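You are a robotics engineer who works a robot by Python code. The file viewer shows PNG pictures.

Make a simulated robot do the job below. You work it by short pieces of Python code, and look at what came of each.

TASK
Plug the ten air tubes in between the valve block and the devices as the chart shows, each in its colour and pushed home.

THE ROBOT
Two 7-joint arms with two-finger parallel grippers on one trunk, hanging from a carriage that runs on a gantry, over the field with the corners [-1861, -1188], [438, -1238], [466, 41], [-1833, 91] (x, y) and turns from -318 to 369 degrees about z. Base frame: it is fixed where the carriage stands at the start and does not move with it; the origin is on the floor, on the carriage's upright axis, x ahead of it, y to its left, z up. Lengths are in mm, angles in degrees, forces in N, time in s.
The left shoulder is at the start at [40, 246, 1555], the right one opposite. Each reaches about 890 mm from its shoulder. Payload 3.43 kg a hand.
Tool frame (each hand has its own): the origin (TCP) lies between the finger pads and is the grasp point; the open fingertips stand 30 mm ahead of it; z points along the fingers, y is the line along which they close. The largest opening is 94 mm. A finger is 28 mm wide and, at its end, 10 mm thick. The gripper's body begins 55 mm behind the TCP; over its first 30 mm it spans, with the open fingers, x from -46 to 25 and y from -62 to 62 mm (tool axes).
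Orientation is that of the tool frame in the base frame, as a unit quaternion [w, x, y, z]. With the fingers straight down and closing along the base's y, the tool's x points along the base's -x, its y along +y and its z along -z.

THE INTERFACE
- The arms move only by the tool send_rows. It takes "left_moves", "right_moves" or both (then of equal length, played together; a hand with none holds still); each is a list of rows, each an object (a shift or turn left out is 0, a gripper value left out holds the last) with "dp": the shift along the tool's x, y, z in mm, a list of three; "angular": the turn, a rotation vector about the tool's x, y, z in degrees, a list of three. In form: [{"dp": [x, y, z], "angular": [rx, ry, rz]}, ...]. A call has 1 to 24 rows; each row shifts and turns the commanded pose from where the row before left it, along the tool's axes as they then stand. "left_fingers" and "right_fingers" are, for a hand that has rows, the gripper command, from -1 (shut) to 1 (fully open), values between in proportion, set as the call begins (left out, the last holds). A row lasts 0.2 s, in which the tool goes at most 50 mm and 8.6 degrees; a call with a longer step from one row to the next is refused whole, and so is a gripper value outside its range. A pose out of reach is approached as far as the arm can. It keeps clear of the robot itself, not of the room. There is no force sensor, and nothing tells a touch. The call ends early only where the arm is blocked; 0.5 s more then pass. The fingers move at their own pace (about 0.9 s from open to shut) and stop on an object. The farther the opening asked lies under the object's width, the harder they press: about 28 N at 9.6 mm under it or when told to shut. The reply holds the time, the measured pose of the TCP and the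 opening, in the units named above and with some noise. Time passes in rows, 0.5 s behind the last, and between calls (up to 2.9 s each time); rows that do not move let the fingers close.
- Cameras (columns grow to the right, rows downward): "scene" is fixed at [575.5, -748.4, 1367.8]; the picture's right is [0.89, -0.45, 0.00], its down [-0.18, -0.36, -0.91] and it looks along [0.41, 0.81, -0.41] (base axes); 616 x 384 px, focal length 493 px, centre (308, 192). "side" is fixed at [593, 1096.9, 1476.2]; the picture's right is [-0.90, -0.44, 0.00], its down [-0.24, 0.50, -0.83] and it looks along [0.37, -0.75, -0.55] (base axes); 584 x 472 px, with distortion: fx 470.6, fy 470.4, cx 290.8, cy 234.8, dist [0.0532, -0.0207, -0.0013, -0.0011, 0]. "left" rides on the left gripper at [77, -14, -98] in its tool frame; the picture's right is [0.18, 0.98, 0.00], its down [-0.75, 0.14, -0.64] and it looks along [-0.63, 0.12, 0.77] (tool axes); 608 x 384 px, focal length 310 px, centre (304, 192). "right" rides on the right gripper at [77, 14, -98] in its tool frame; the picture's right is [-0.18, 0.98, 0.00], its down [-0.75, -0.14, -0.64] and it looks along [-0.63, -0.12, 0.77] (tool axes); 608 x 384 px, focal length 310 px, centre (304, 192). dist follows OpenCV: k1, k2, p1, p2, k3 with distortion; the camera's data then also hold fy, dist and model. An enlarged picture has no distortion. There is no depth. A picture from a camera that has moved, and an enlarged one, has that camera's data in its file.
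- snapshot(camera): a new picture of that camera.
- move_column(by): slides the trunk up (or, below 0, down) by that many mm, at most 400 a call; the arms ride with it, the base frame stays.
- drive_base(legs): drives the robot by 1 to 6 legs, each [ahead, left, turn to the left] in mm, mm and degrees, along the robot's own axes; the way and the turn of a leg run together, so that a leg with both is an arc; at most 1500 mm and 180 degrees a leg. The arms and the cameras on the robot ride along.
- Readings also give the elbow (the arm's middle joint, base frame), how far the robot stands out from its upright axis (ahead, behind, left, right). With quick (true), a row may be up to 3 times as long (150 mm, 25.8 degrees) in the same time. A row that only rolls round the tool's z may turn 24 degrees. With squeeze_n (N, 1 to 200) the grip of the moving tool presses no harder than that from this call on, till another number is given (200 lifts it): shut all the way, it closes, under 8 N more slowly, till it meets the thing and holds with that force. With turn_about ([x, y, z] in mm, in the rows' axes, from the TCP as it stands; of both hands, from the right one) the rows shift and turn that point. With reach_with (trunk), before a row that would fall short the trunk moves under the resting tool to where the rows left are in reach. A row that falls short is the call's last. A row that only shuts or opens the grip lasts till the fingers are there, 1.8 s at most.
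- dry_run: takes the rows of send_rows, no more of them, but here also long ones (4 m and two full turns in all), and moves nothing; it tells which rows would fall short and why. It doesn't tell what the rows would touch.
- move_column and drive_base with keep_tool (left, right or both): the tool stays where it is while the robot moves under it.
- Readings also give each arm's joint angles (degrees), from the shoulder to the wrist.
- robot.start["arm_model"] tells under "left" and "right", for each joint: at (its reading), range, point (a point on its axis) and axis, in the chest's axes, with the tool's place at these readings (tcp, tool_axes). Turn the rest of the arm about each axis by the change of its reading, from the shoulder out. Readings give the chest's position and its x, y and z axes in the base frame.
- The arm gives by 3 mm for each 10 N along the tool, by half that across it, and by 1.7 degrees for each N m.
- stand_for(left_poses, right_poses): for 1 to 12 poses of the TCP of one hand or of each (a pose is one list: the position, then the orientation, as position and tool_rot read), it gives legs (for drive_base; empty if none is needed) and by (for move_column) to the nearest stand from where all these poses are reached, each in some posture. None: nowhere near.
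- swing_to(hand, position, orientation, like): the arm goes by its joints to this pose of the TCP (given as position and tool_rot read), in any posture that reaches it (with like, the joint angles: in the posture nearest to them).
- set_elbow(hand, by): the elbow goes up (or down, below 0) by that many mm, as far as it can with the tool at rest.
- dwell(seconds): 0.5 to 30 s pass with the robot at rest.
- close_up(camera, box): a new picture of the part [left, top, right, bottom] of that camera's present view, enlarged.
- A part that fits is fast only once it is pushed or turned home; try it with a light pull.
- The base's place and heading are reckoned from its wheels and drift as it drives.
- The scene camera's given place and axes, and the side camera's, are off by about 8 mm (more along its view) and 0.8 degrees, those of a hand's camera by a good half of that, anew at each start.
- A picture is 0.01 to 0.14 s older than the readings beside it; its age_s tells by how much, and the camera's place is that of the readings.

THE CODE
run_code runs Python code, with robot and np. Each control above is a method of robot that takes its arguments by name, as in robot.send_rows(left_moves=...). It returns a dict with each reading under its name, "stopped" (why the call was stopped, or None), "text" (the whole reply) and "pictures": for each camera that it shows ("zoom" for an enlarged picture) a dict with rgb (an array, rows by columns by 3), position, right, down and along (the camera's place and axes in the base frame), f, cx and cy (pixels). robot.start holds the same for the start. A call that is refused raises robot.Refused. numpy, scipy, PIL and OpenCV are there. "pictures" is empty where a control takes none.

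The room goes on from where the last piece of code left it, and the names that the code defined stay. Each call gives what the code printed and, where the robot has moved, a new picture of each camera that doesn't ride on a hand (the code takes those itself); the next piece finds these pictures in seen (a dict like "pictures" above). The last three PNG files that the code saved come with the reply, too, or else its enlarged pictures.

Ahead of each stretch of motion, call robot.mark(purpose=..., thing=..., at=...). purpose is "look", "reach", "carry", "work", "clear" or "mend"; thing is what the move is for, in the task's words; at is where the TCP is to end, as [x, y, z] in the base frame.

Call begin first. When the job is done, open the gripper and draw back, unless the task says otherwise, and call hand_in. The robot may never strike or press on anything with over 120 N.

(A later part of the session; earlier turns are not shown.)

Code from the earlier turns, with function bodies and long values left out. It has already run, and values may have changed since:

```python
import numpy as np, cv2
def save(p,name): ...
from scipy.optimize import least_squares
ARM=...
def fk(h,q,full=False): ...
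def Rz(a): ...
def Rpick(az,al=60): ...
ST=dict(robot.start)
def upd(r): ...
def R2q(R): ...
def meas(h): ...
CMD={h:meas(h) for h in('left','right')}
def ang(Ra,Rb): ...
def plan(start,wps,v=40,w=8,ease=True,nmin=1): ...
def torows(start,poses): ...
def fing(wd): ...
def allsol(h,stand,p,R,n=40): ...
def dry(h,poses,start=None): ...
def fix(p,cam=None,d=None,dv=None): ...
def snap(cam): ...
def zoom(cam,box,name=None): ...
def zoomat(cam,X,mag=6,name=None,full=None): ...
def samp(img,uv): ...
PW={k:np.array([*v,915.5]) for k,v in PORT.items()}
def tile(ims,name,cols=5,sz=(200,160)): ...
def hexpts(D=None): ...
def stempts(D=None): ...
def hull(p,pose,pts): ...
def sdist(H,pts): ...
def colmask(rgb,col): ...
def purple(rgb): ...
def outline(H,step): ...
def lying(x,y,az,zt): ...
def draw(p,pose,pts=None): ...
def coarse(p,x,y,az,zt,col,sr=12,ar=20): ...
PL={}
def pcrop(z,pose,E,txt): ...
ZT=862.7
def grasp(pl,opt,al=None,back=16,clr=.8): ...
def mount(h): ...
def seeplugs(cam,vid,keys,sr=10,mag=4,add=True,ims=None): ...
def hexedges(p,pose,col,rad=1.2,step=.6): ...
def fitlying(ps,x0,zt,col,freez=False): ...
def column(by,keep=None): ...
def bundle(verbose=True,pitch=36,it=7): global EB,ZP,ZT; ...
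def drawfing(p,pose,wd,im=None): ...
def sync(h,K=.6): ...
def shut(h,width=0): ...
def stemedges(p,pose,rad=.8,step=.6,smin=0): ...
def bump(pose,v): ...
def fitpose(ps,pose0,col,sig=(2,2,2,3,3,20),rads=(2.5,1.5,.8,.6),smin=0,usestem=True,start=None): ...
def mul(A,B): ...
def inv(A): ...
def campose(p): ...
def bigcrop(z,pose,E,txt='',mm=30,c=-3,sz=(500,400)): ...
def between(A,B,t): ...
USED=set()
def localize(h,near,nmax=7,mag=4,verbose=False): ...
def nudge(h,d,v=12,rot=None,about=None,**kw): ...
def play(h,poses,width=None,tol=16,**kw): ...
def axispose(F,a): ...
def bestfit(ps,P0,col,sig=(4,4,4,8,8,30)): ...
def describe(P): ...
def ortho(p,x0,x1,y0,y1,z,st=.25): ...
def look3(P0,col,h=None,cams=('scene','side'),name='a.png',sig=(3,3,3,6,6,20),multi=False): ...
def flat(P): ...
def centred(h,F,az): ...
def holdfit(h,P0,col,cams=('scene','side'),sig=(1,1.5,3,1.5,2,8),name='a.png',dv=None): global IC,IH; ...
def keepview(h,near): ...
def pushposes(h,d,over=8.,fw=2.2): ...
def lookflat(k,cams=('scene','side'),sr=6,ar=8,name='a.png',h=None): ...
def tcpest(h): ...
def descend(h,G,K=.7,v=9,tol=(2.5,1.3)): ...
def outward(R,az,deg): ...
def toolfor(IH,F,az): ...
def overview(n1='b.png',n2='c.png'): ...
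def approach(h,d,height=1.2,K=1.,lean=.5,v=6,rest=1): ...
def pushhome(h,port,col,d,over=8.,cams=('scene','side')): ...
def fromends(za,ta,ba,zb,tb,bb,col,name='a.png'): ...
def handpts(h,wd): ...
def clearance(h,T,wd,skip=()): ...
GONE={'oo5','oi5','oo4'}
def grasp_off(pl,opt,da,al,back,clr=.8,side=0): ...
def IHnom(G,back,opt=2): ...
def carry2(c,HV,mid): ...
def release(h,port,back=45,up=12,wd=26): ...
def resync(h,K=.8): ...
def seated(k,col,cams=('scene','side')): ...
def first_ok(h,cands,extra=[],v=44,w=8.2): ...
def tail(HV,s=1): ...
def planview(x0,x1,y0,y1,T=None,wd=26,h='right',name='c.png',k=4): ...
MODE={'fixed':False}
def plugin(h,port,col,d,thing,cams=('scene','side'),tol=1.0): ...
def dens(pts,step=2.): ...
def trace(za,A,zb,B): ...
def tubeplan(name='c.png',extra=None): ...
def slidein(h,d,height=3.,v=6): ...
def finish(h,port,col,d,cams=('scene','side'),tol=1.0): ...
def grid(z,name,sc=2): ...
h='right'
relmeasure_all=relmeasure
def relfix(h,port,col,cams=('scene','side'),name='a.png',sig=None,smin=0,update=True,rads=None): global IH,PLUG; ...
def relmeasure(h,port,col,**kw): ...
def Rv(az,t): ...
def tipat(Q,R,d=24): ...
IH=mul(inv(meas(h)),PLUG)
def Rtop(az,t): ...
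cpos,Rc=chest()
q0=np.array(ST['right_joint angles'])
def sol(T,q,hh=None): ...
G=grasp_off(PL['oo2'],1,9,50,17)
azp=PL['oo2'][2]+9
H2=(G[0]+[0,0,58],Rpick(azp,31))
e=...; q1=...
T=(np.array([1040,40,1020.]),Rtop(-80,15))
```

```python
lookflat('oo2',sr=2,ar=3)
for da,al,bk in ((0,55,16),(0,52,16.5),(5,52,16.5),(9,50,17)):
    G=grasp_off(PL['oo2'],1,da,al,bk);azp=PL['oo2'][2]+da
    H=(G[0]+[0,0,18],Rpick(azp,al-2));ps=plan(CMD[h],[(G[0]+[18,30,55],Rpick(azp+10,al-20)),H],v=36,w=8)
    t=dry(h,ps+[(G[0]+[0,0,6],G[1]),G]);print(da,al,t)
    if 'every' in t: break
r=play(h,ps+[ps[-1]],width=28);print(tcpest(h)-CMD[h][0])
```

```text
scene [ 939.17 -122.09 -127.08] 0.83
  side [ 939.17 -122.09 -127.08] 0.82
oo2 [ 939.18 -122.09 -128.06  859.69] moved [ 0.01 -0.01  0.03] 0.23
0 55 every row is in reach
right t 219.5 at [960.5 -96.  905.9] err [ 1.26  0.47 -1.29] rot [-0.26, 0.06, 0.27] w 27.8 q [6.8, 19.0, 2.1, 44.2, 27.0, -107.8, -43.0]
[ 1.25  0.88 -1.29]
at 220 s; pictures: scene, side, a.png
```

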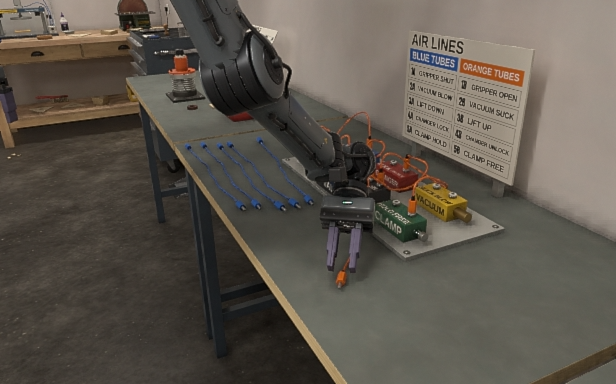

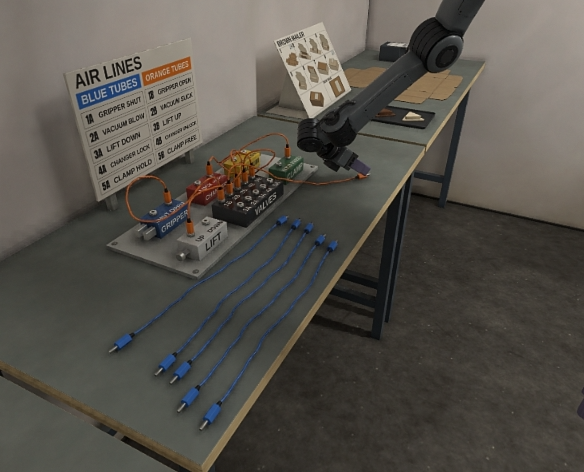

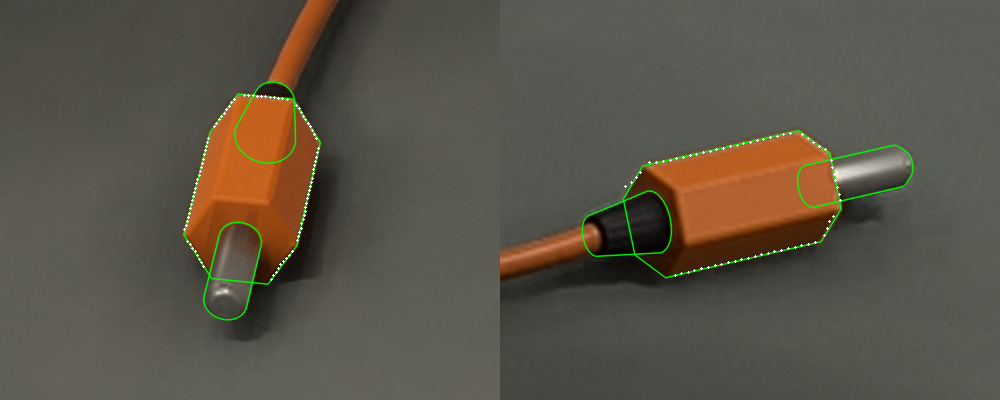

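```python
lookflat('oo2',cams=('scene',),sr=2,ar=3)
ok,e=descend(h,G,K=.6)
if ok:
    shut(h);P=holdfit(h,centred(h,lying(*PL['oo2'],ZT)[0],PL['oo2'][2]),'o')
```

```text
scene [ 939.18 -122.09 -127.06] 0.83
oo2 [ 939.16 -122.07 -128.05  859.71] moved [-0.02  0.03  0.  ] 0.16
right t 220.6 at [959.  -95.3 889. ] err [-0.24  1.17 -0.19] rot [0.13, 0.08, 0.01] w 27.8 q [12.3, 18.0, 2.8, 32.9, 23.8, -102.5, -40.7]
  off: along -0.6 side 1.7 up -0.2
grip 221.3 14.4 [-0.14  1.47 -0.19]
front [ 937.46 -120.5   866.56] h 6.8 az -128.8 pitch 0.3 roll 1.3
  hand view off by [ 0.16  0.43  0.54  0.36 -1.3  -0.51]
  in tool [ 0.83  1.28 40.25] [0.58 0.01 0.82] 35.37587926307247
at 221 s; pictures: scene, side, a.png
```

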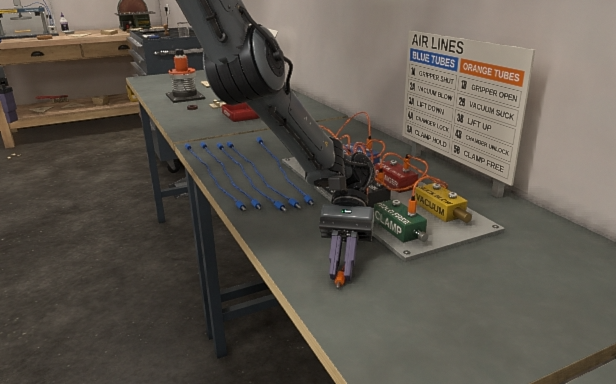

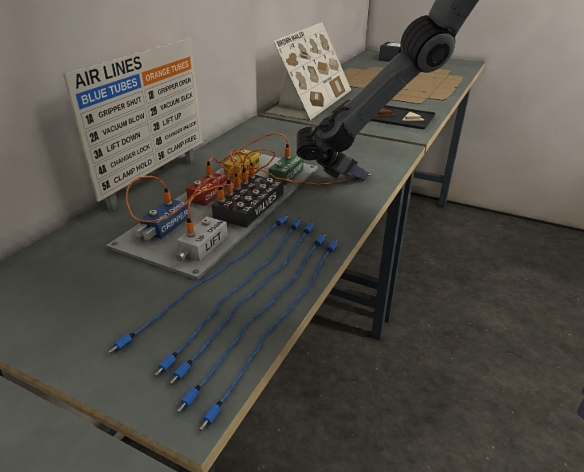

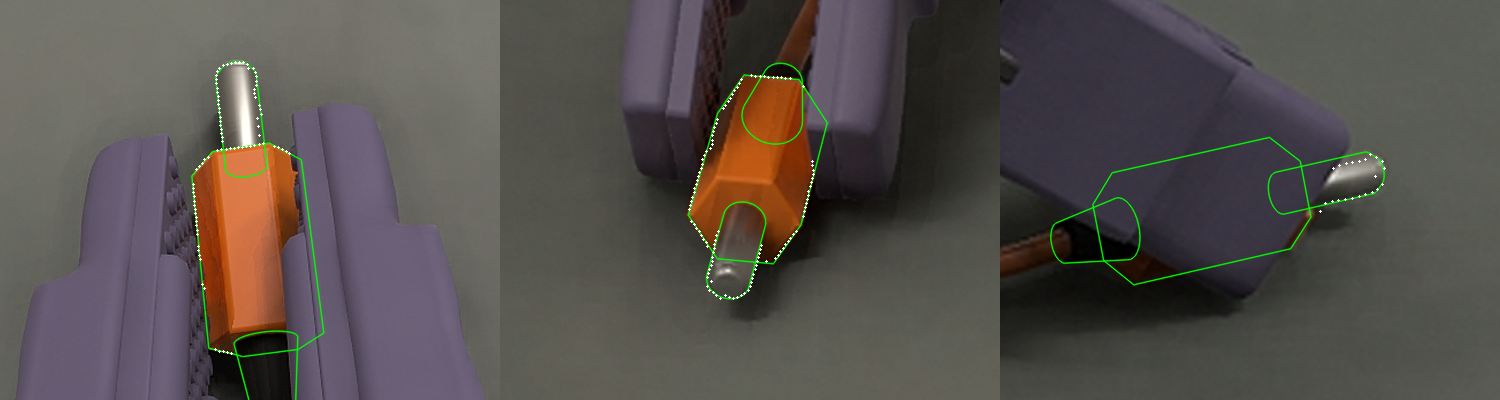

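```python
GONE.add('oo2');c=CMD[h]
HB=toolfor(IH,[1335,75,1085],20)
W1=(c[0]+[22,30,42],between(c,HB,.12));W2=(np.array([1080,-25,1060.]),between(c,HB,.6));W3=toolfor(IH,[1225,10,1100],28)
ps=first_ok(h,[[W1,W2,W3,HB]],v=38)
for p,R in ps[::2]: 
    P=mul((p,R),IH);b=P[0]-36*P[1][:,2];print(P[0].round(),round(np.linalg.norm(b-[1182,223,954])),clearance(h,(p,R),15).split(';')[-1])
```

```text
0 16 right hand would fall short: row 4, 5 (row 4: the arm would meet the robot's body; short by 29.0 mm and 8.0 degrees; another posture of the arm reaches the last pose; with reach_with the robot looks for a place from which the rows are in reach)
Traceback (most recent call last):
  File "code151", line 5, in <module>
    for p,R in ps[::2]:
               ~~^^^^^
TypeError: 'NoneType' object is not subscriptable
at 221 s; pictures: scene, side
```

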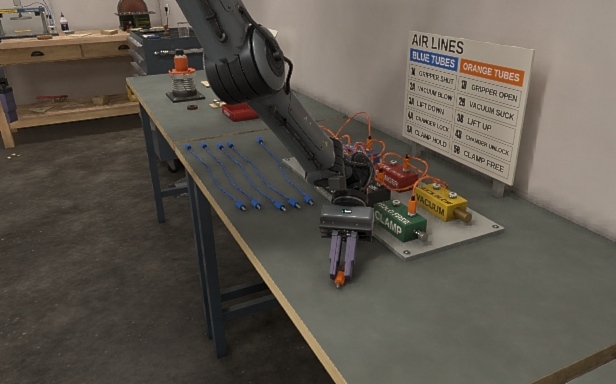

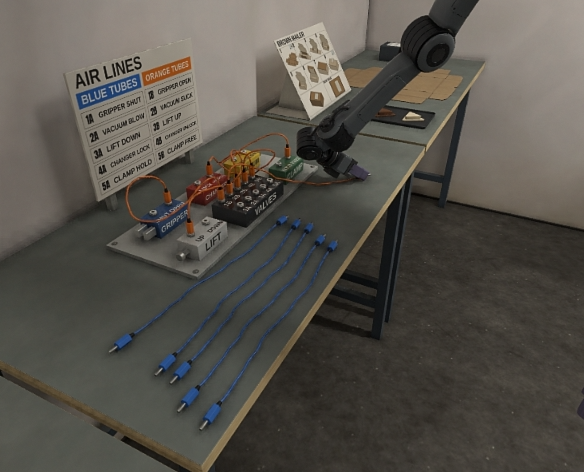

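```python
cands=[]
for f1,f2,z2 in ((.22,.75,1040),(.3,.85,1030),(.33,.9,1010)):
    cands.append([(c[0]+[22,30,46],between(c,HB,f1)),(np.array([1075,-25,z2+0.]),between(c,HB,f2)),W3,HB])
ps=first_ok(h,cands,v=38)
for p,R in ps: 
    P=mul((p,R),IH);b=P[0]-36*P[1][:,2];print((P[0]+16*P[1][:,2]).round(),round(np.linalg.norm(b-[1182,223,954])),clearance(h,(p,R),15).split(';')[-1])
```

```text
0 18 every row is in reach
[ 933. -124.  874.] 383  camera 156 table
[ 943. -109.  886.] 363  camera 176 table
[955. -95. 898.] 345  camera 191 table
[969. -83. 910.] 328  camera 203 table
[985. -72. 921.] 313  camera 212 table
[1003.  -61.  934.] 299  camera 220 table
[1023.  -51.  947.] 286  camera 226 table
[1046.  -40.  962.] 276  camera 231 table
[1070.  -30.  979.] 268  camera 229 FREE
[1098.  -21. 1002.] 263  camera 222 FREE
[1127.  -14. 1028.] 265  camera 219 FREE
[1158.   -7. 1053.] 271  camera 216 FREE
[1191.    1. 1074.] 279  camera 212 FREE
[1229.   12. 1084.] 283  camera 199 FREE
[1262.   26. 1083.] 280  camera 193 FREE
[1293.   45. 1080.] 275  camera 190 FREE
[1322.   66. 1073.] 272  camera 191 FREE
[1335.   76. 1069.] 270  camera 190 5B
at 221 s; pictures: scene, side
```

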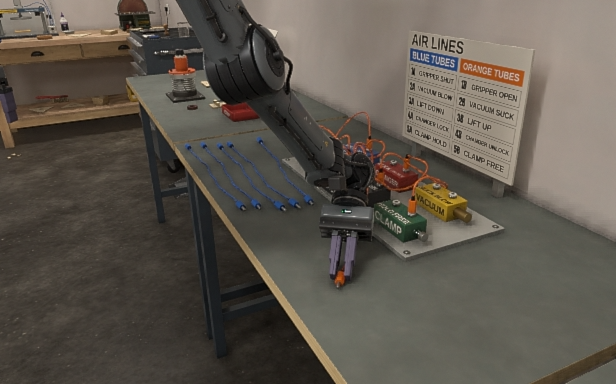

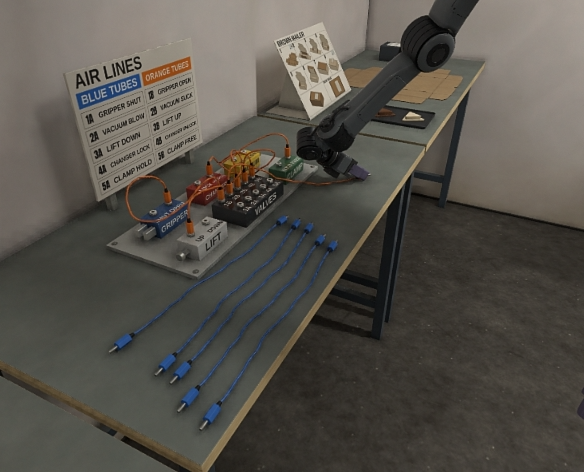

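```python
robot.mark(purpose='carry',thing='orange plug of the 2B tube to VACUUM SUCK',at=toolfor(IH,PW['SUCK']+[0,0,24],15)[0].round(1).tolist())
r=play(h,ps)
zoom('scene',[320,70,490,220],'b.png');zoom('side',[170,70,310,220],'c.png')
```

```text
right t 225.3 at [1311.6   67.4 1118.2] err [-2.27  0.49 -0.09] rot [-0.06, 0.27, 0.16] w 14.4 q [40.7, 5.8, 60.6, 65.0, 26.3, -55.9, -58.6]
at 225 s; pictures: scene, side, b.png, c.png
```

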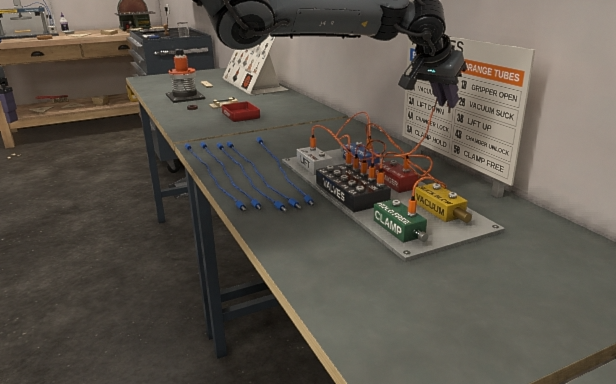

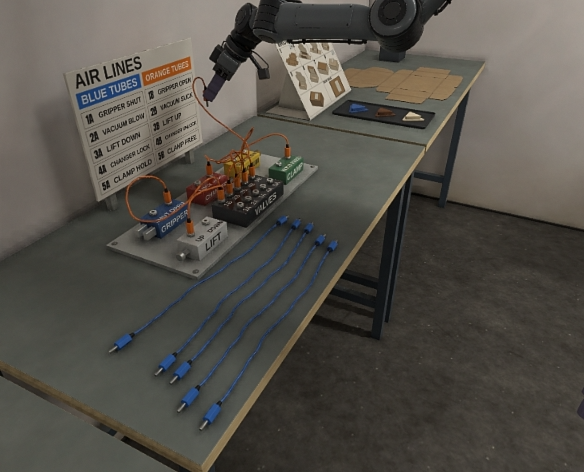

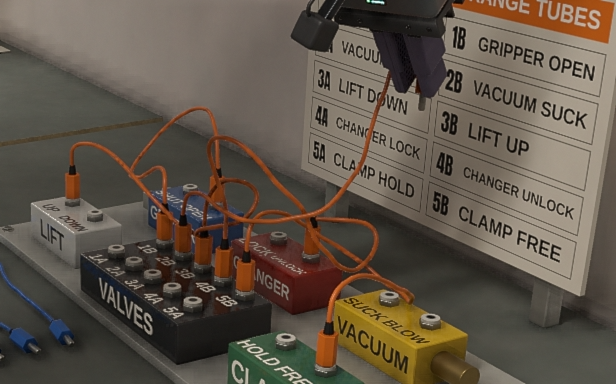

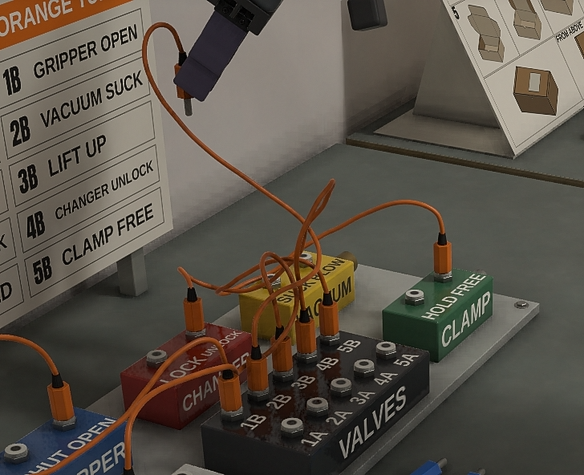

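```python
column(-110)
zoom('scene',[320,90,490,220],'b.png');zoom('side',[170,90,310,220],'c.png');save(snap(h),'a.png')
```

```text
column 227.4 [448.5, 34.0, 1441.6] {'left': array([ 0.7, -0.6,  1.3]), 'right': array([-3.57,  0.59,  0.61])} [41.0, 5.6, 61.1, 65.1, 26.9, -55.7, -59.6] [16.0, 6.1, 22.1, 80.8, -4.0, -97.9, -18.9]
at 227 s; pictures: scene, side, b.png, c.png, a.png
```

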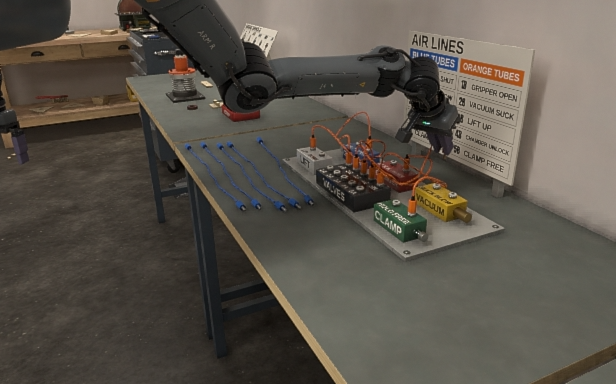

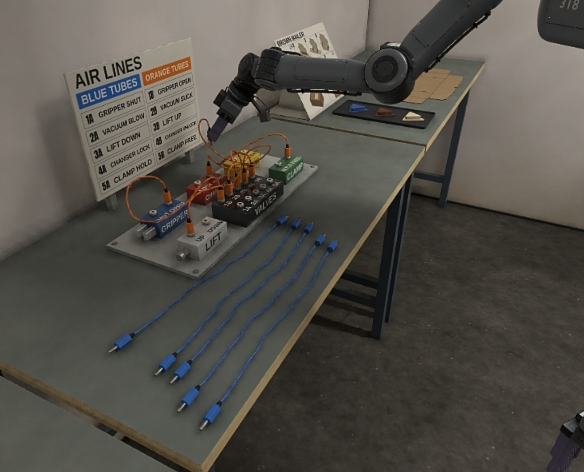

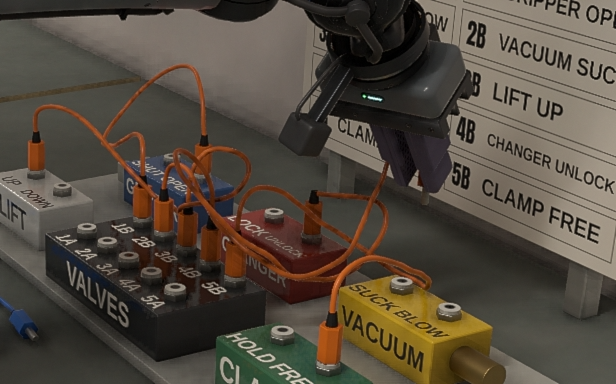

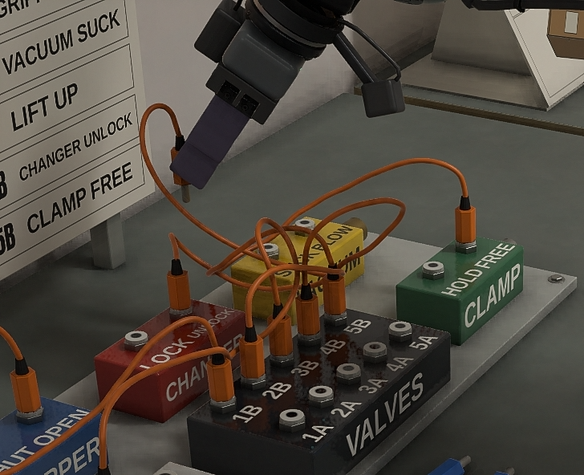

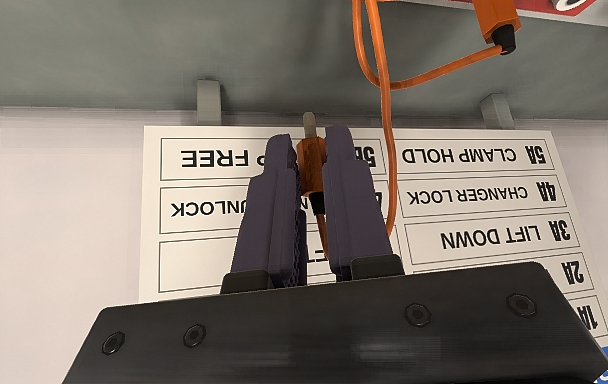

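```python
resync(h);MODE['nohand']=False
HV=toolfor(IH,PW['SUCK']+[0,0,25],14)
ps=plan(CMD[h],[(HV[0]+[10,4,22],HV[1]),HV],v=20);print(dry(h,ps+[toolfor(IH,PW['SUCK']+[0,0,-8],14)]),clearance(h,toolfor(IH,PW['SUCK'],14),26))
r=play(h,ps+[ps[-1]])
d=relmeasure(h,'SUCK','o',sig=(1.5,1.5,1.5,1,1,3),rads=(2,1.2,.8,.6))
zoom('scene',[320,90,490,220],'b.png');zoom('side',[170,90,310,220],'c.png')
```

```text
every row is in reach tip- 11 vacuum; finger- 35 vacuum; tip+ 11 vacuum; finger+ 35 vacuum; body 51 5B; box 103 vacuum; wrist 72 FREE; camera 42 FREE
right t 228.8 at [1263.2   33.7  977.6] err [ 1.29 -1.25  1.33] rot [0.13, -0.02, -0.01] w 14.4 q [35.3, -1.8, 65.8, 76.0, 25.8, -54.4, -57.8]
  ports ['SUCK', 'BLOW', 'LOCK'] dv [-0.91 -0.29  0.98] rms 0.25
  hand [ 0.92 -1.11  8.68] fixed [-0.46 -1.16  8.44] all [ 0.42 -1.19  8.95] shift [ -0.16  -0.65   0.22  -3.     2.03 -22.01] [96, 25, 47] lean [-1.96  2.65]
at 229 s; pictures: scene, side, a.png, b.png, c.png
```

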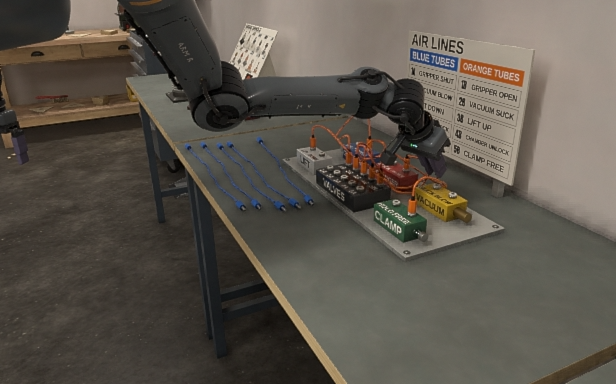

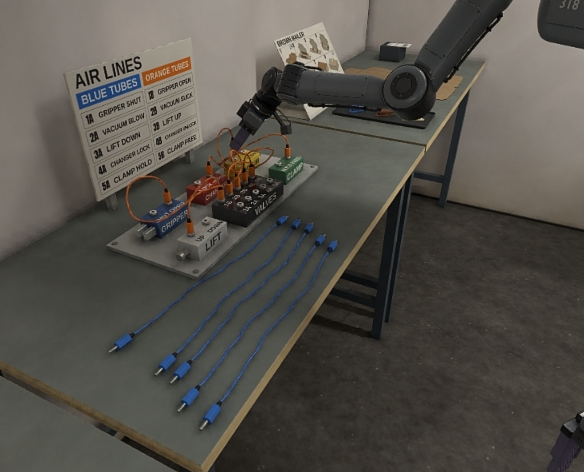

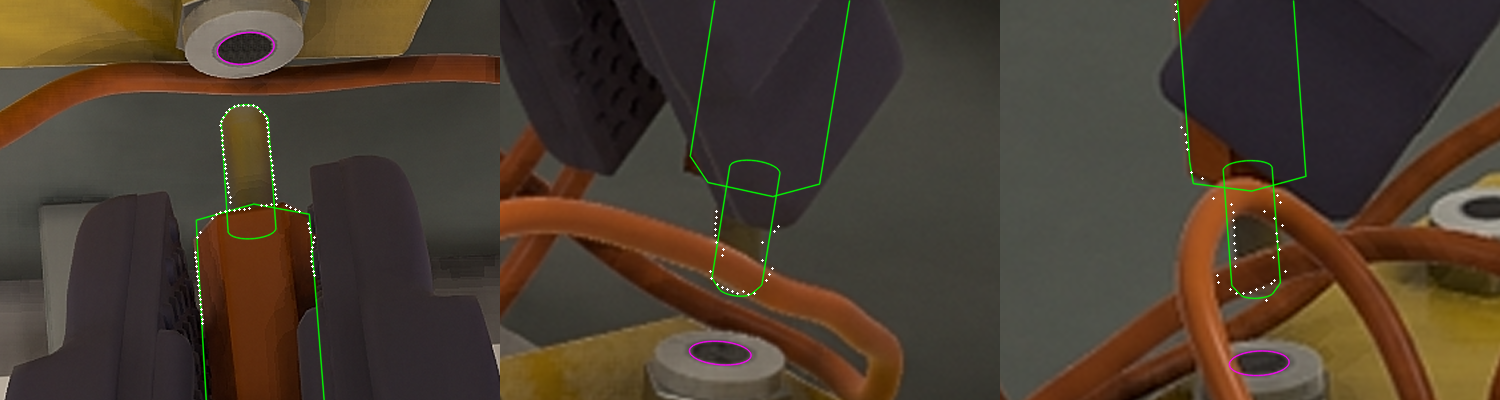

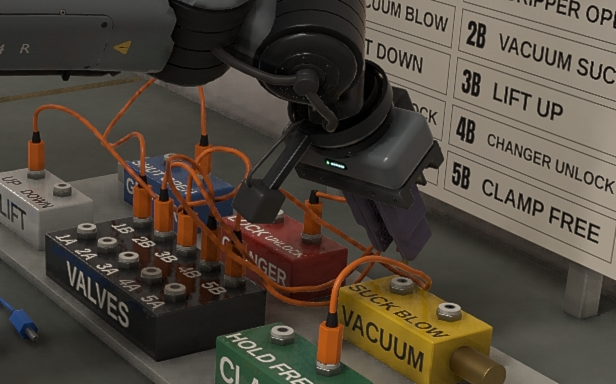

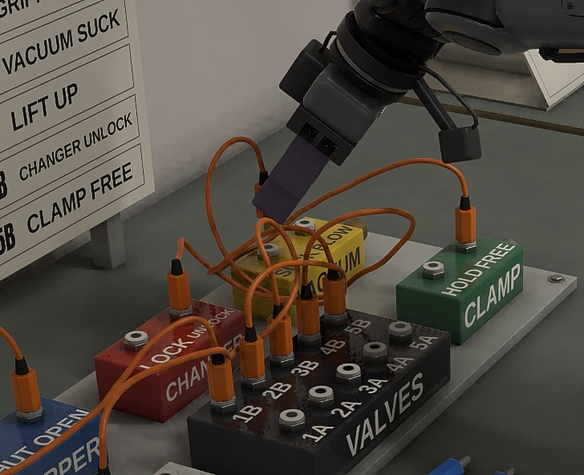

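```python
stemedges0=stemedges
def stemedges(p,pose,rad=.8,step=.6,smin=0):
    e=stemedges0(p,pose,rad,step,smin)
    if not len(e): return e
    if '_tub' not in p:
        im=cv2.GaussianBlur(p['rgb'].astype(np.float32),(0,0),1);R_,G_,B_=im[...,0],im[...,1],im[...,2]
        m=((R_>1.45*G_)&(R_>2.3*B_)&(G_>1.25*B_)&(R_>55))|((B_>1.9*R_)&(B_>1.3*G_)&(B_>55))
        p['_tub']=cv2.distanceTransform((~m).astype(np.uint8),cv2.DIST_L2,3)
    k=p['f']/((pose[0]-p['position'])@p['along'])
    return e[samp(p['_tub'],e)>max(2.5,.5*k)]
def fitpose(ps,pose0,col,sig=(2,2,2,3,3,20),rads=(2.5,1.5,.8,.6),smin=0,usestem=True,start=None):
    v=np.zeros(6) if start is None else np.array(start,float);sig=np.array(sig,float)
    for n,rad in enumerate(rads):
        P=bump(pose0,v);E=[hexedges(p,P,col,max(rad,.8)) for p in ps];S=[stemedges(p,P,min(rad,1.3),smin=smin) if usestem and n else np.zeros((0,2)) for p in ps]
        rob=(lambda r:np.sign(r)*np.sqrt(2*(np.sqrt(1+r*r)-1))) if n<1 else (lambda r:np.sign(r)*.6*np.sqrt(np.log1p((r/.6)**2)))
        def f(v):
            P=bump(pose0,v);r=[v/sig]
            for p,e,s in zip(ps,E,S):
                if len(e): r.append(rob(sdist(hull(p,P,hexpts()),e)/1.5))
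                if len(s): r.append(rob(sdist(hull(p,P,stempts()),s)/1.5))
            return np.concatenate(r)
        so=least_squares(f,v,x_scale=[1,1,1,3,3,10]);v=so.x
    sd=np.sqrt(np.diag(np.linalg.inv(so.jac.T@so.jac)))
    return bump(pose0,v),v,sd,[np.vstack([e,s]) for e,s in zip(E,S)]
dv,full,obs=localize(h,PW['SUCK']);P0=mul(meas(h),IH);zh=fix(zoomat(h,P0[0],3,full=full),dv=dv)
P,v,sd,E=fitpose([zh],P0,'o',sig=(1,1,1,.4,.4,1),rads=(1.8,1.2,.8,.6));print(v,P[0]+16*P[1][:,2]-PW['SUCK'])
IC=mul(inv(campose(zh)),P)
TIGHT=dict(sig=(.8,.8,.8,.3,.3,.7),rads=(1.2,1,.8,.6))
d=relmeasure(h,'SUCK','o',**TIGHT)
```

```text
  ports ['SUCK', 'BLOW', 'LOCK'] dv [-0.92 -0.29  0.98] rms 0.25
[ 0.83 -0.96  1.06  0.3   0.26 -0.23] [ 0.4  -1.34  9.27]
  ports ['SUCK', 'BLOW', 'LOCK'] dv [-0.91 -0.29  0.97] rms 0.25
  hand [ 0.25 -1.41  9.3 ] fixed [-0.41 -1.33  9.62] all [-0.24 -1.49  9.51] shift [ 0.6   0.06 -0.23  0.21  0.18 -0.07] [92, 12, 20] lean [-0.42  0.06]
at 229 s; pictures: a.png
```

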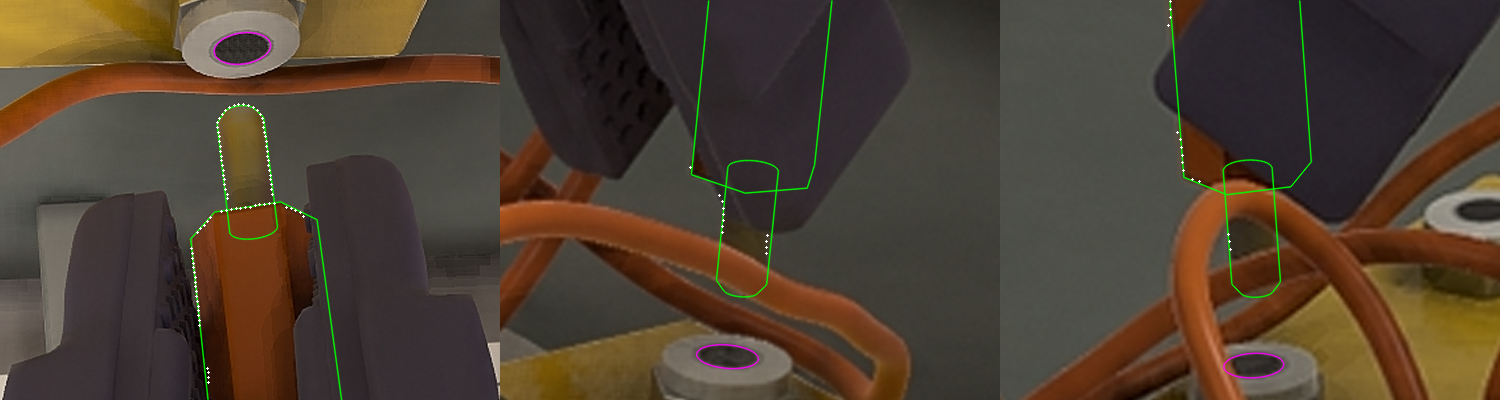

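```python
def relmeasure(h,port,col,**kw):
    if MODE.get('nohand'): return relfix(h,port,col,**kw)
    s=np.array(kw.get('sig',(.8,.8,.8,.4,.4,1)),float);s[3:]=np.minimum(s[3:],[.6,.6,1.5]);kw['sig']=s;kw.setdefault('rads',(1.5,1.1,.8,.6))
    return relmeasure_all(h,port,col,**kw)
d=plugin(h,'SUCK','o',d,'orange plug into VACUUM SUCK');print(d,USED)
```

```text
right t 229.4 at [1262.    35.4  968.2] err [ 0.09 -0.69 -0.69] rot [-0.01, -0.2, -0.07] w 14.4 q [35.2, -2.3, 66.5, 75.3, 24.4, -52.7, -57.3]
  ports ['BLOW', 'LOCK'] dv [-0.1   0.49 -0.63] rms 0.05
  hand [-1.49  1.04  1.8 ] fixed [-1.24  0.77  1.89] all [-1.35  1.07  1.78] shift [-0.29 -0.04  0.14 -0.02  0.03 -0.22] [80, 12, 24] lean [ 0.02 -0.19]
right t 230.2 at [1263.5   34.4  968.5] err [ 0.31 -0.68  0.19] rot [-0.05, -0.21, 0.03] w 14.4 q [35.3, -1.9, 66.6, 75.0, 24.2, -52.7, -57.3]
  ports ['BLOW', 'LOCK'] dv [-0.43  0.83 -0.88] rms 0.04
  hand [ 0.68 -0.7   1.78] fixed [ 0.4  -0.71  2.  ] all [ 0.4  -0.74  1.93] shift [ 0.24  0.02 -0.09  0.    0.11 -0.17] [82, 12, 22] lean [-0.05 -0.22]
right t 231.0 at [1263.6   35.   961.4] err [ 0.77 -0.75  2.02] rot [-0.09, -0.43, -0.12] w 14.3 q [35.2, -2.0, 67.4, 73.9, 23.0, -51.6, -56.8]
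  entered: asked 8.9 went 7.4
  ports ['BLOW'] dv [-1.06  1.15 -0.12] rms 0.04
  hand [ 0.89 -0.15 -6.02] all [ 0.48 -0.16 -5.81] shift [ 0.26  0.05 -0.14 -0.1  -0.32  0.03] [42, 6, 26] lean [ 0.32 -0.19]
right t 232.3 at [1264.1   35.4  950.3] err [ 1.27 -0.35  9.12] rot [0.01, -0.93, 0.15] w 14.3 q [35.2, -1.9, 68.9, 72.2, 20.4, -49.6, -55.7]
  ports ['BLOW'] dv [-0.39  0.53 -0.06] rms 0.02
  hand [  0.99   0.23 -16.12] all [  1.17   0.24 -16.21] shift [-0.08 -0.15  0.02  0.12  0.15  0.34] [36, 1, 24] lean [ 0.41 -0.33]
right t 232.8 at [1264.3   35.6  950.5] err [ 1.47 -0.15 -0.88] rot [-0.2, -0.44, -0.15] w 14.3 q [35.1, -1.7, 68.2, 72.1, 21.4, -49.8, -55.7]
  ports ['BLOW'] dv [-0.24 -0.58 -0.16] rms 0.02
  hand [  1.94   0.05 -16.55] all [  1.28  -0.04 -16.25] shift [ 0.59 -0.09 -0.25  0.12  0.11  0.13] [38, 1, 24] lean [ 0.09 -0.48]
HOME SUCK
[  1.28  -0.04 -16.25] {'UNLOCK', 'SUCK', 'OPEN', '2B', '3B', 'FREE', '5B', 'UP', '1B', '4B'}
at 233 s; pictures: scene, side, a.png
```

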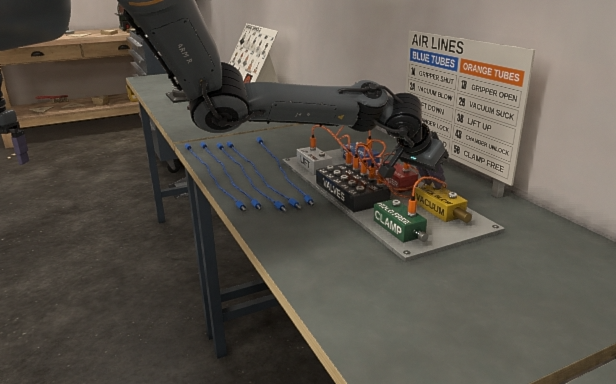

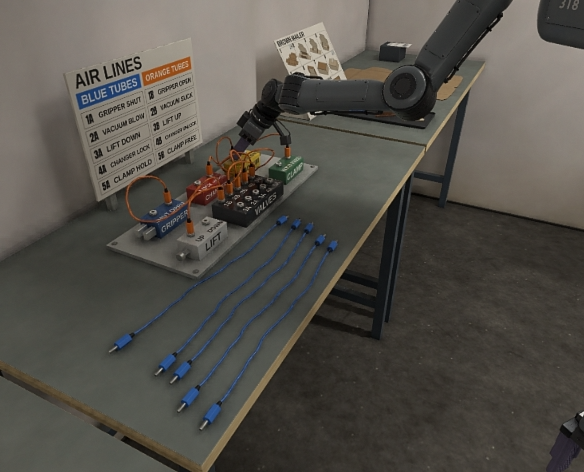

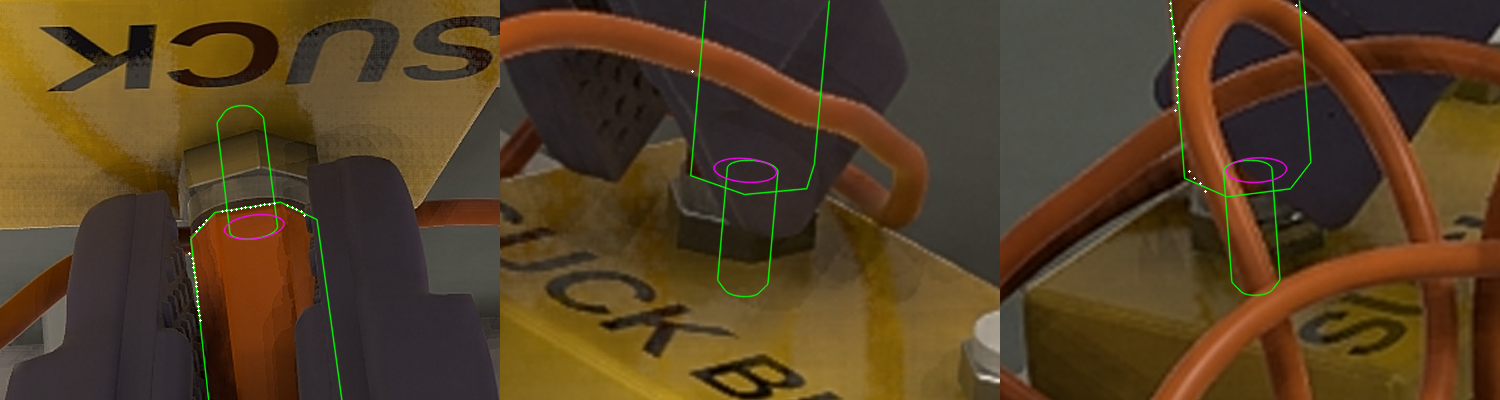

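```python
G1=grasp(np.array([1000,500,100.]),1,al=57,back=16);IH1=IHnom(G1,16,1)
G2=grasp(PL['bi4'],2,al=46,back=20);IH2=IHnom(G2,20,2)
KP={'bi5':grasp(PL['bi5'],2,46,20),'bi3':grasp(PL['bi3'],2,46,20),'bi1':grasp(PL['bi1'],2,46,20),
 '1A':toolfor(IH2,PW['1A'],0),'4A':toolfor(IH2,PW['4A'],0),'HOLD':toolfor(IH2,PW['HOLD'],-10),
 'o5':grasp(np.array([1112,655,92.]),1,57),'o3':grasp(np.array([1020,570,108.]),1,57),'o1':grasp(np.array([1020,390,112.]),1,55),
 'SHUT':toolfor(IH1,PW['SHUT'],5),'SHUTh':toolfor(IH1,PW['SHUT']+[50,0,0],5),'BLOW':toolfor(IH1,PW['BLOW'],-25),'DOWN':toolfor(IH1,PW['DOWN'],0),'LOCK':toolfor(IH1,PW['LOCK'],0),'5A':toolfor(IH1,PW['5A'],0)}
print(ARM['left']['rng'].T,ST['robot x, y, heading'],ST['stands out'])
def bestsol(hh,stand,T,n=14):
    S=[s for s in allsol(hh,stand,*T,n=n) if abs(s[0][2])<95 and s[0][5]>-104]
    return max(S,key=lambda s:s[2]) if S else None
for hd in (-28,-42):
  for zc in (1320,1400,1480):
    out=[]
    for k,T in KP.items():
        s=bestsol('left',(448,34,hd,zc),T);out.append('%s:%s'%(k,'-' if s is None else '%d/%d'%(s[2],s[0][3])))
    print(hd,zc,' '.join(out))
```

```text
[[ -66.  -23. -147.    2.  -84. -115. -172.]
 [ 170.  147.  147.  144.   84.  115.  172.]] [447.4, 32.8, 52.9] [545.0, 94.0, 491.0, 680.0]
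-28 1320 bi5:25/74 bi3:41/102 bi1:34/109 1A:32/111 4A:34/109 HOLD:46/97 o5:39/43 o3:- o1:- SHUT:41/66 SHUTh:45/47 BLOW:39/52 DOWN:46/97 LOCK:45/71 5A:31/105
-28 1400 bi5:54/66 bi3:54/89 bi1:46/97 1A:42/101 4A:43/100 HOLD:55/88 o5:19/21 o3:18/33 o1:4/29 SHUT:50/52 SHUTh:24/26 BLOW:39/41 DOWN:54/89 LOCK:48/60 5A:47/95
-28 1480 bi5:41/43 bi3:70/73 bi1:62/81 1A:55/88 4A:56/87 HOLD:62/75 o5:- o3:13/15 o1:19/30 SHUT:29/31 SHUTh:- BLOW:- DOWN:63/76 LOCK:41/43 5A:60/83
-42 1320 bi5:51/88 bi3:38/105 bi1:8/105 1A:26/117 4A:25/118 HOLD:35/108 o5:40/52 o3:5/68 o1:- SHUT:40/75 SHUTh:48/59 BLOW:38/72 DOWN:38/104 LOCK:43/81 5A:27/116
-42 1400 bi5:64/75 bi3:50/93 bi1:47/96 1A:36/107 4A:34/109 HOLD:44/99 o5:34/36 o3:19/60 o1:4/52 SHUT:55/62 SHUTh:44/46 BLOW:48/63 DOWN:42/95 LOCK:53/72 5A:39/104
-42 1480 bi5:54/56 bi3:63/77 bi1:50/80 1A:49/94 4A:47/96 HOLD:57/86 o5:- o3:34/36 o1:23/28 SHUT:45/47 SHUTh:- BLOW:46/48 DOWN:47/83 LOCK:55/57 5A:50/93
at 233 s; pictures: none, as the robot has not moved
```

```python
def resample(start,wps,n,**kw):
    v,w=kw.get('v',42),kw.get('w',8.2)
    for f in np.arange(1,.05,-.01):
        ps=plan(start,wps,v=v*f,w=w*f)
        if len(ps)>=n: return ps[:n-1]+[ps[-1]] if len(ps)>n else ps
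HD=-38.;cp=np.array([448.,34,0]);Tr=Rz(ST['robot x, y, heading'][2]-HD)
Lw=(np.array([1055,275,1045.]),Rv(-40,8));Lnow=(cp+Tr@(Lw[0]-cp),Tr@Lw[1]);CMD['left']=meas('left')
print(Lnow[0],ang(Lnow[1],CMD['left'][1]))
c=CMD['right'];Rc=Rz(ST['robot x, y, heading'][2]);tuck=(cp+Rc@np.array([330,-400,0])+[0,0,1075],Rv(25,22))
print(tuck[0])
pr=plan(c,[(c[0]-c[1][:,2]*26+[0,0,10],c[1]),(c[0]-c[1][:,2]*70+[0,0,55],c[1]),(np.array([1120,30,1095.]),between(c,tuck,.5)),tuck],v=36)
pl=resample(CMD['left'],[Lnow],len(pr));print(len(pr),len(pl))
print(robot.dry_run(left_moves=torows(CMD['left'],pl),right_moves=torows(c,pr))['text'])
```

```text
[ 197.5   637.14 1045.  ] 8.204111153722891
[ 966.09   55.92 1075.  ]
12 12
every row is in reach
at 233 s; pictures: scene, side
```

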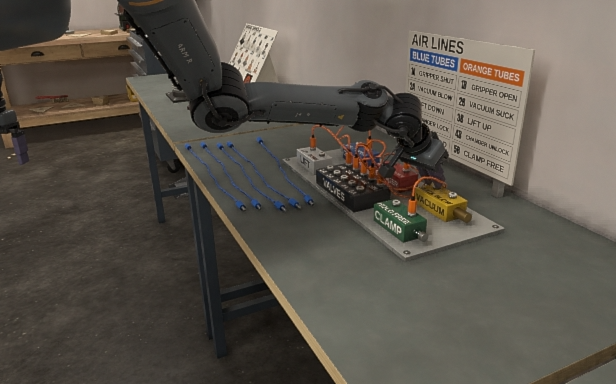

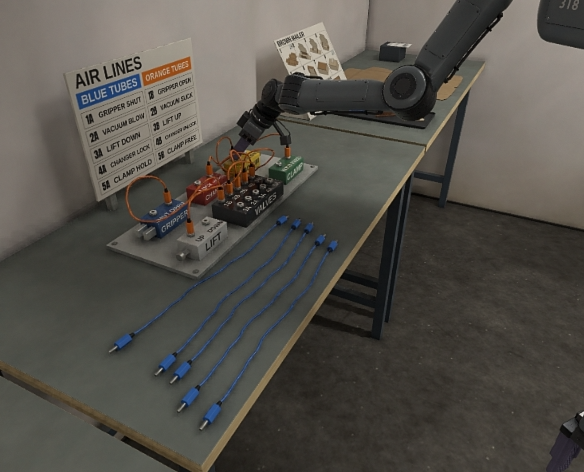

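```python
robot.mark(purpose='clear',thing='plug in VACUUM SUCK',at=tuck[0].round(1).tolist());shut('right',26)
r=upd(robot.send_rows(left_moves=torows(CMD['left'],pl),right_moves=torows(CMD['right'],pr),left_fingers=fing(28)))
CMD['left']=pl[-1];CMD['right']=pr[-1]
for hh in CMD: print(hh,meas(hh)[0]-CMD[hh][0],r[hh+'_joint angles'],r[hh+'_elbow'],r[hh+'_width'])
print(r['stands out'],r['t'])
ims=[]
for k in ('SUCK','UNLOCK','2B','4B'): ims+=seated(k,'o')
tile(ims,'a.png',4,(300,300));overview()
```

```text
grip 233.8 26.6 [0.37 1.45 0.62]
left [-2.1  -0.14  0.  ] [12.5, -0.1, 58.8, 107.9, -10.1, -110.5, -50.9] [308.5, 299.1, 1114.2] 28.2
right [-0.49 -0.62 -0.7 ] [-21.0, 6.2, 13.5, 135.7, 30.7, -96.2, -10.7] [644.7, -183.0, 1115.9] 26.6
[366.0, 126.0, 621.0, 443.0] 237.3
SUCK face above collar 0.12 (sd 0.13) xy [0.26 0.2 ] lean [-1.04 -0.52]
UNLOCK face above collar -0.06 (sd 0.13) xy [-0.01 -0.02] lean [-0.36 -0.08]
2B face above collar 0.01 (sd 0.13) xy [-0.34  0.16] lean [ 0.81 -0.28]
4B face above collar -0.07 (sd 0.13) xy [ 0.16 -0.15] lean [-0.69 -0.09]
at 237 s; pictures: scene, side, a.png, b.png, c.png
```

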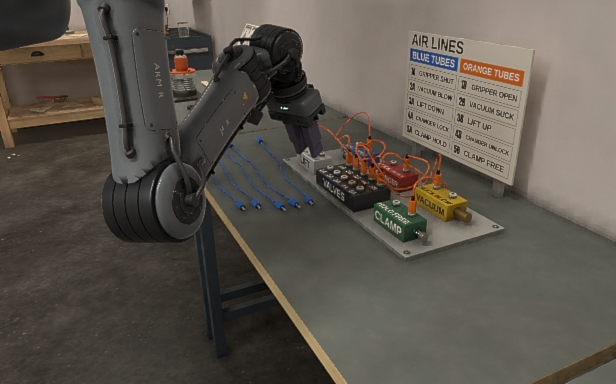

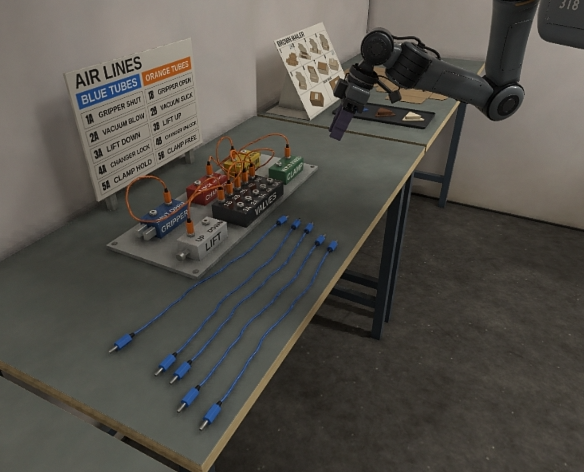

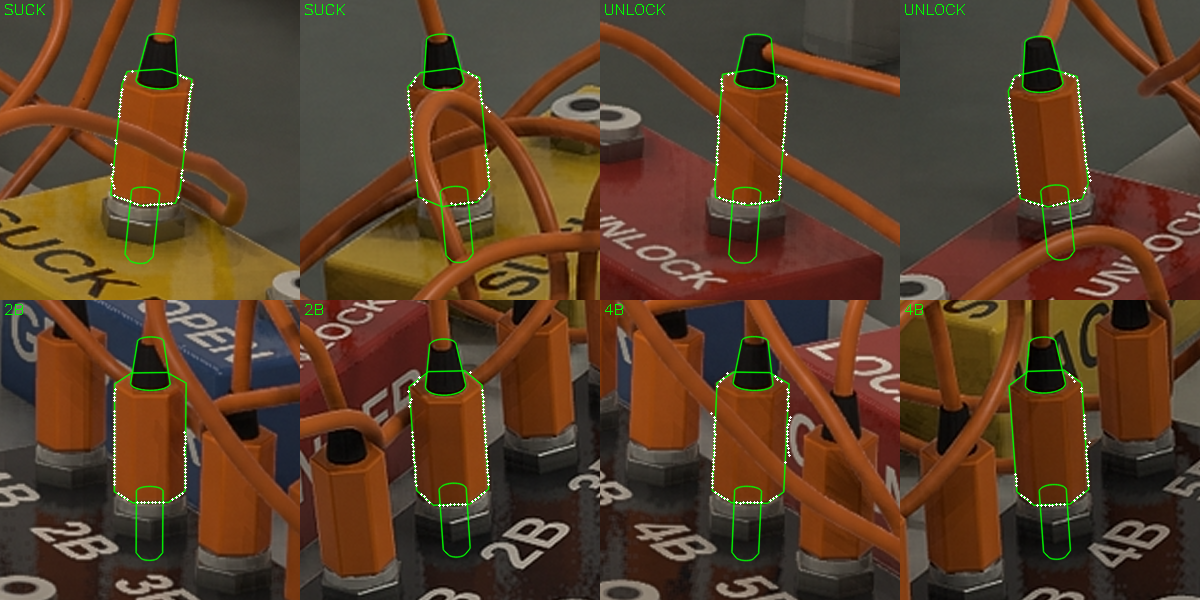

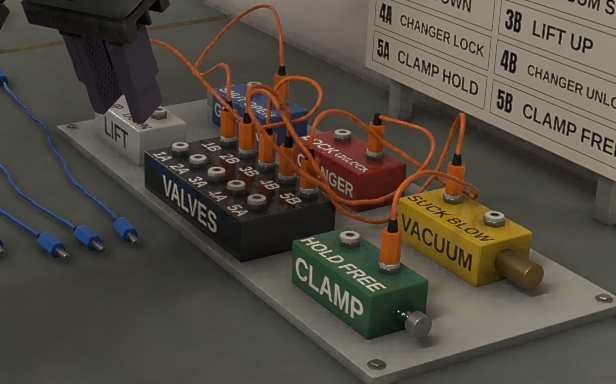

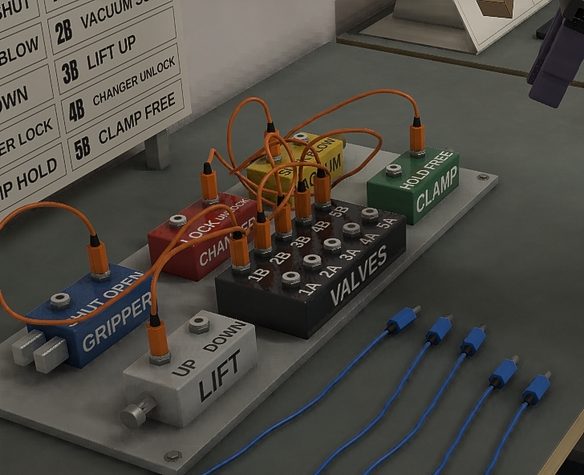

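```python
for k in ['bi1','bi2','bi3','bi4','bi5']: lookflat(k,sr=4,ar=8)
for k in ['bo1','bo2','bo3','bo4','bo5']:
    try: lookflat(k,sr=6,ar=8)
    except Exception as ex: print(k,ex)
robot.mark(purpose='reach',thing='inner plug of the blue tube nearest the plate',at=grasp(PL['bi5'],2,46,20)[0].round(1).tolist())
r=upd(robot.drive_base(legs=[[0,0,HD-ST['robot x, y, heading'][2]]]))
print(r['t'],r['robot x, y, heading'],r['left_position'],r['right_position'],r['chest position'])
for hh in CMD: CMD[hh]=meas(hh)
h='left';save(snap(h),'a.png')
```

```text
scene [891.22 246.52 -89.85] 0.84
  side [891.22 246.52 -89.85] 0.84
bi1 [891.2  246.59 -90.07 859.65] moved [-0.02  0.07 -0.23] 0.26
  scene [925.71 236.68 -91.41] 0.85
  side [925.71 236.68 -91.41] 0.82
bi2 [925.7  236.71 -91.46 859.62] moved [-0.    0.03 -0.05] 0.2
  scene [971.58 200.79 -85.59] 0.86
  side [971.58 201.79 -85.59] 0.82
bi3 [971.54 200.82 -85.68 859.68] moved [-0.04  0.03 -0.09] 0.51
  scene [1006.89  198.09  -86.92] 0.85
  side [1006.89  198.09  -86.92] 0.83
bi4 [1006.89  198.14  -86.87  859.64] moved [-0.    0.05  0.05] 0.51
  scene [1042.88  197.28  -97.85] 0.84
  side [1042.88  197.28  -97.85] 0.83
bi5 [1042.86  197.29  -97.96  859.71] moved [-0.02  0.01 -0.11] 0.55
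  scene [883.48 750.46  82.07] 0.0
  side [889.48 756.46  90.07] 0.92
bo1 [889.51 756.5   89.95 859.71] moved [ 0.04  0.03 -0.12] 0.4
  scene [930.68 740.48  80.8 ] 0.0
  side [936.68 746.48  88.8 ] 0.92
bo2 [936.71 746.49  88.8  859.71] moved [0.03 0.01 0.01] 0.11
  scene [973.38 703.87  80.78] 0.0
  side [979.38 709.87  88.78] 0.91
bo3 [979.37 710.09  88.51 859.71] moved [-0.01  0.21 -0.26] 0.28
  scene [1012.43  707.35   85.31] 0.45
  side [1011.43  707.35   89.31] 0.92
bo4 [1011.37  707.38   89.25  859.71] moved [-0.07  1.03 -0.05] 0.48
  scene [1111.06  702.6    82.44] 0.86
  side [1111.06  702.6    82.44] 0.92
bo5 [1111.11  702.59   82.2   859.69] moved [ 0.06 -0.01 -0.23] 0.31
241.4 [449.4, 37.0, -36.5] [1048.3, 295.0, 1046.5] [478.4, -484.0, 1073.4] [448.4, 33.8, 1441.1]
at 241 s; pictures: scene, side, a.png
```

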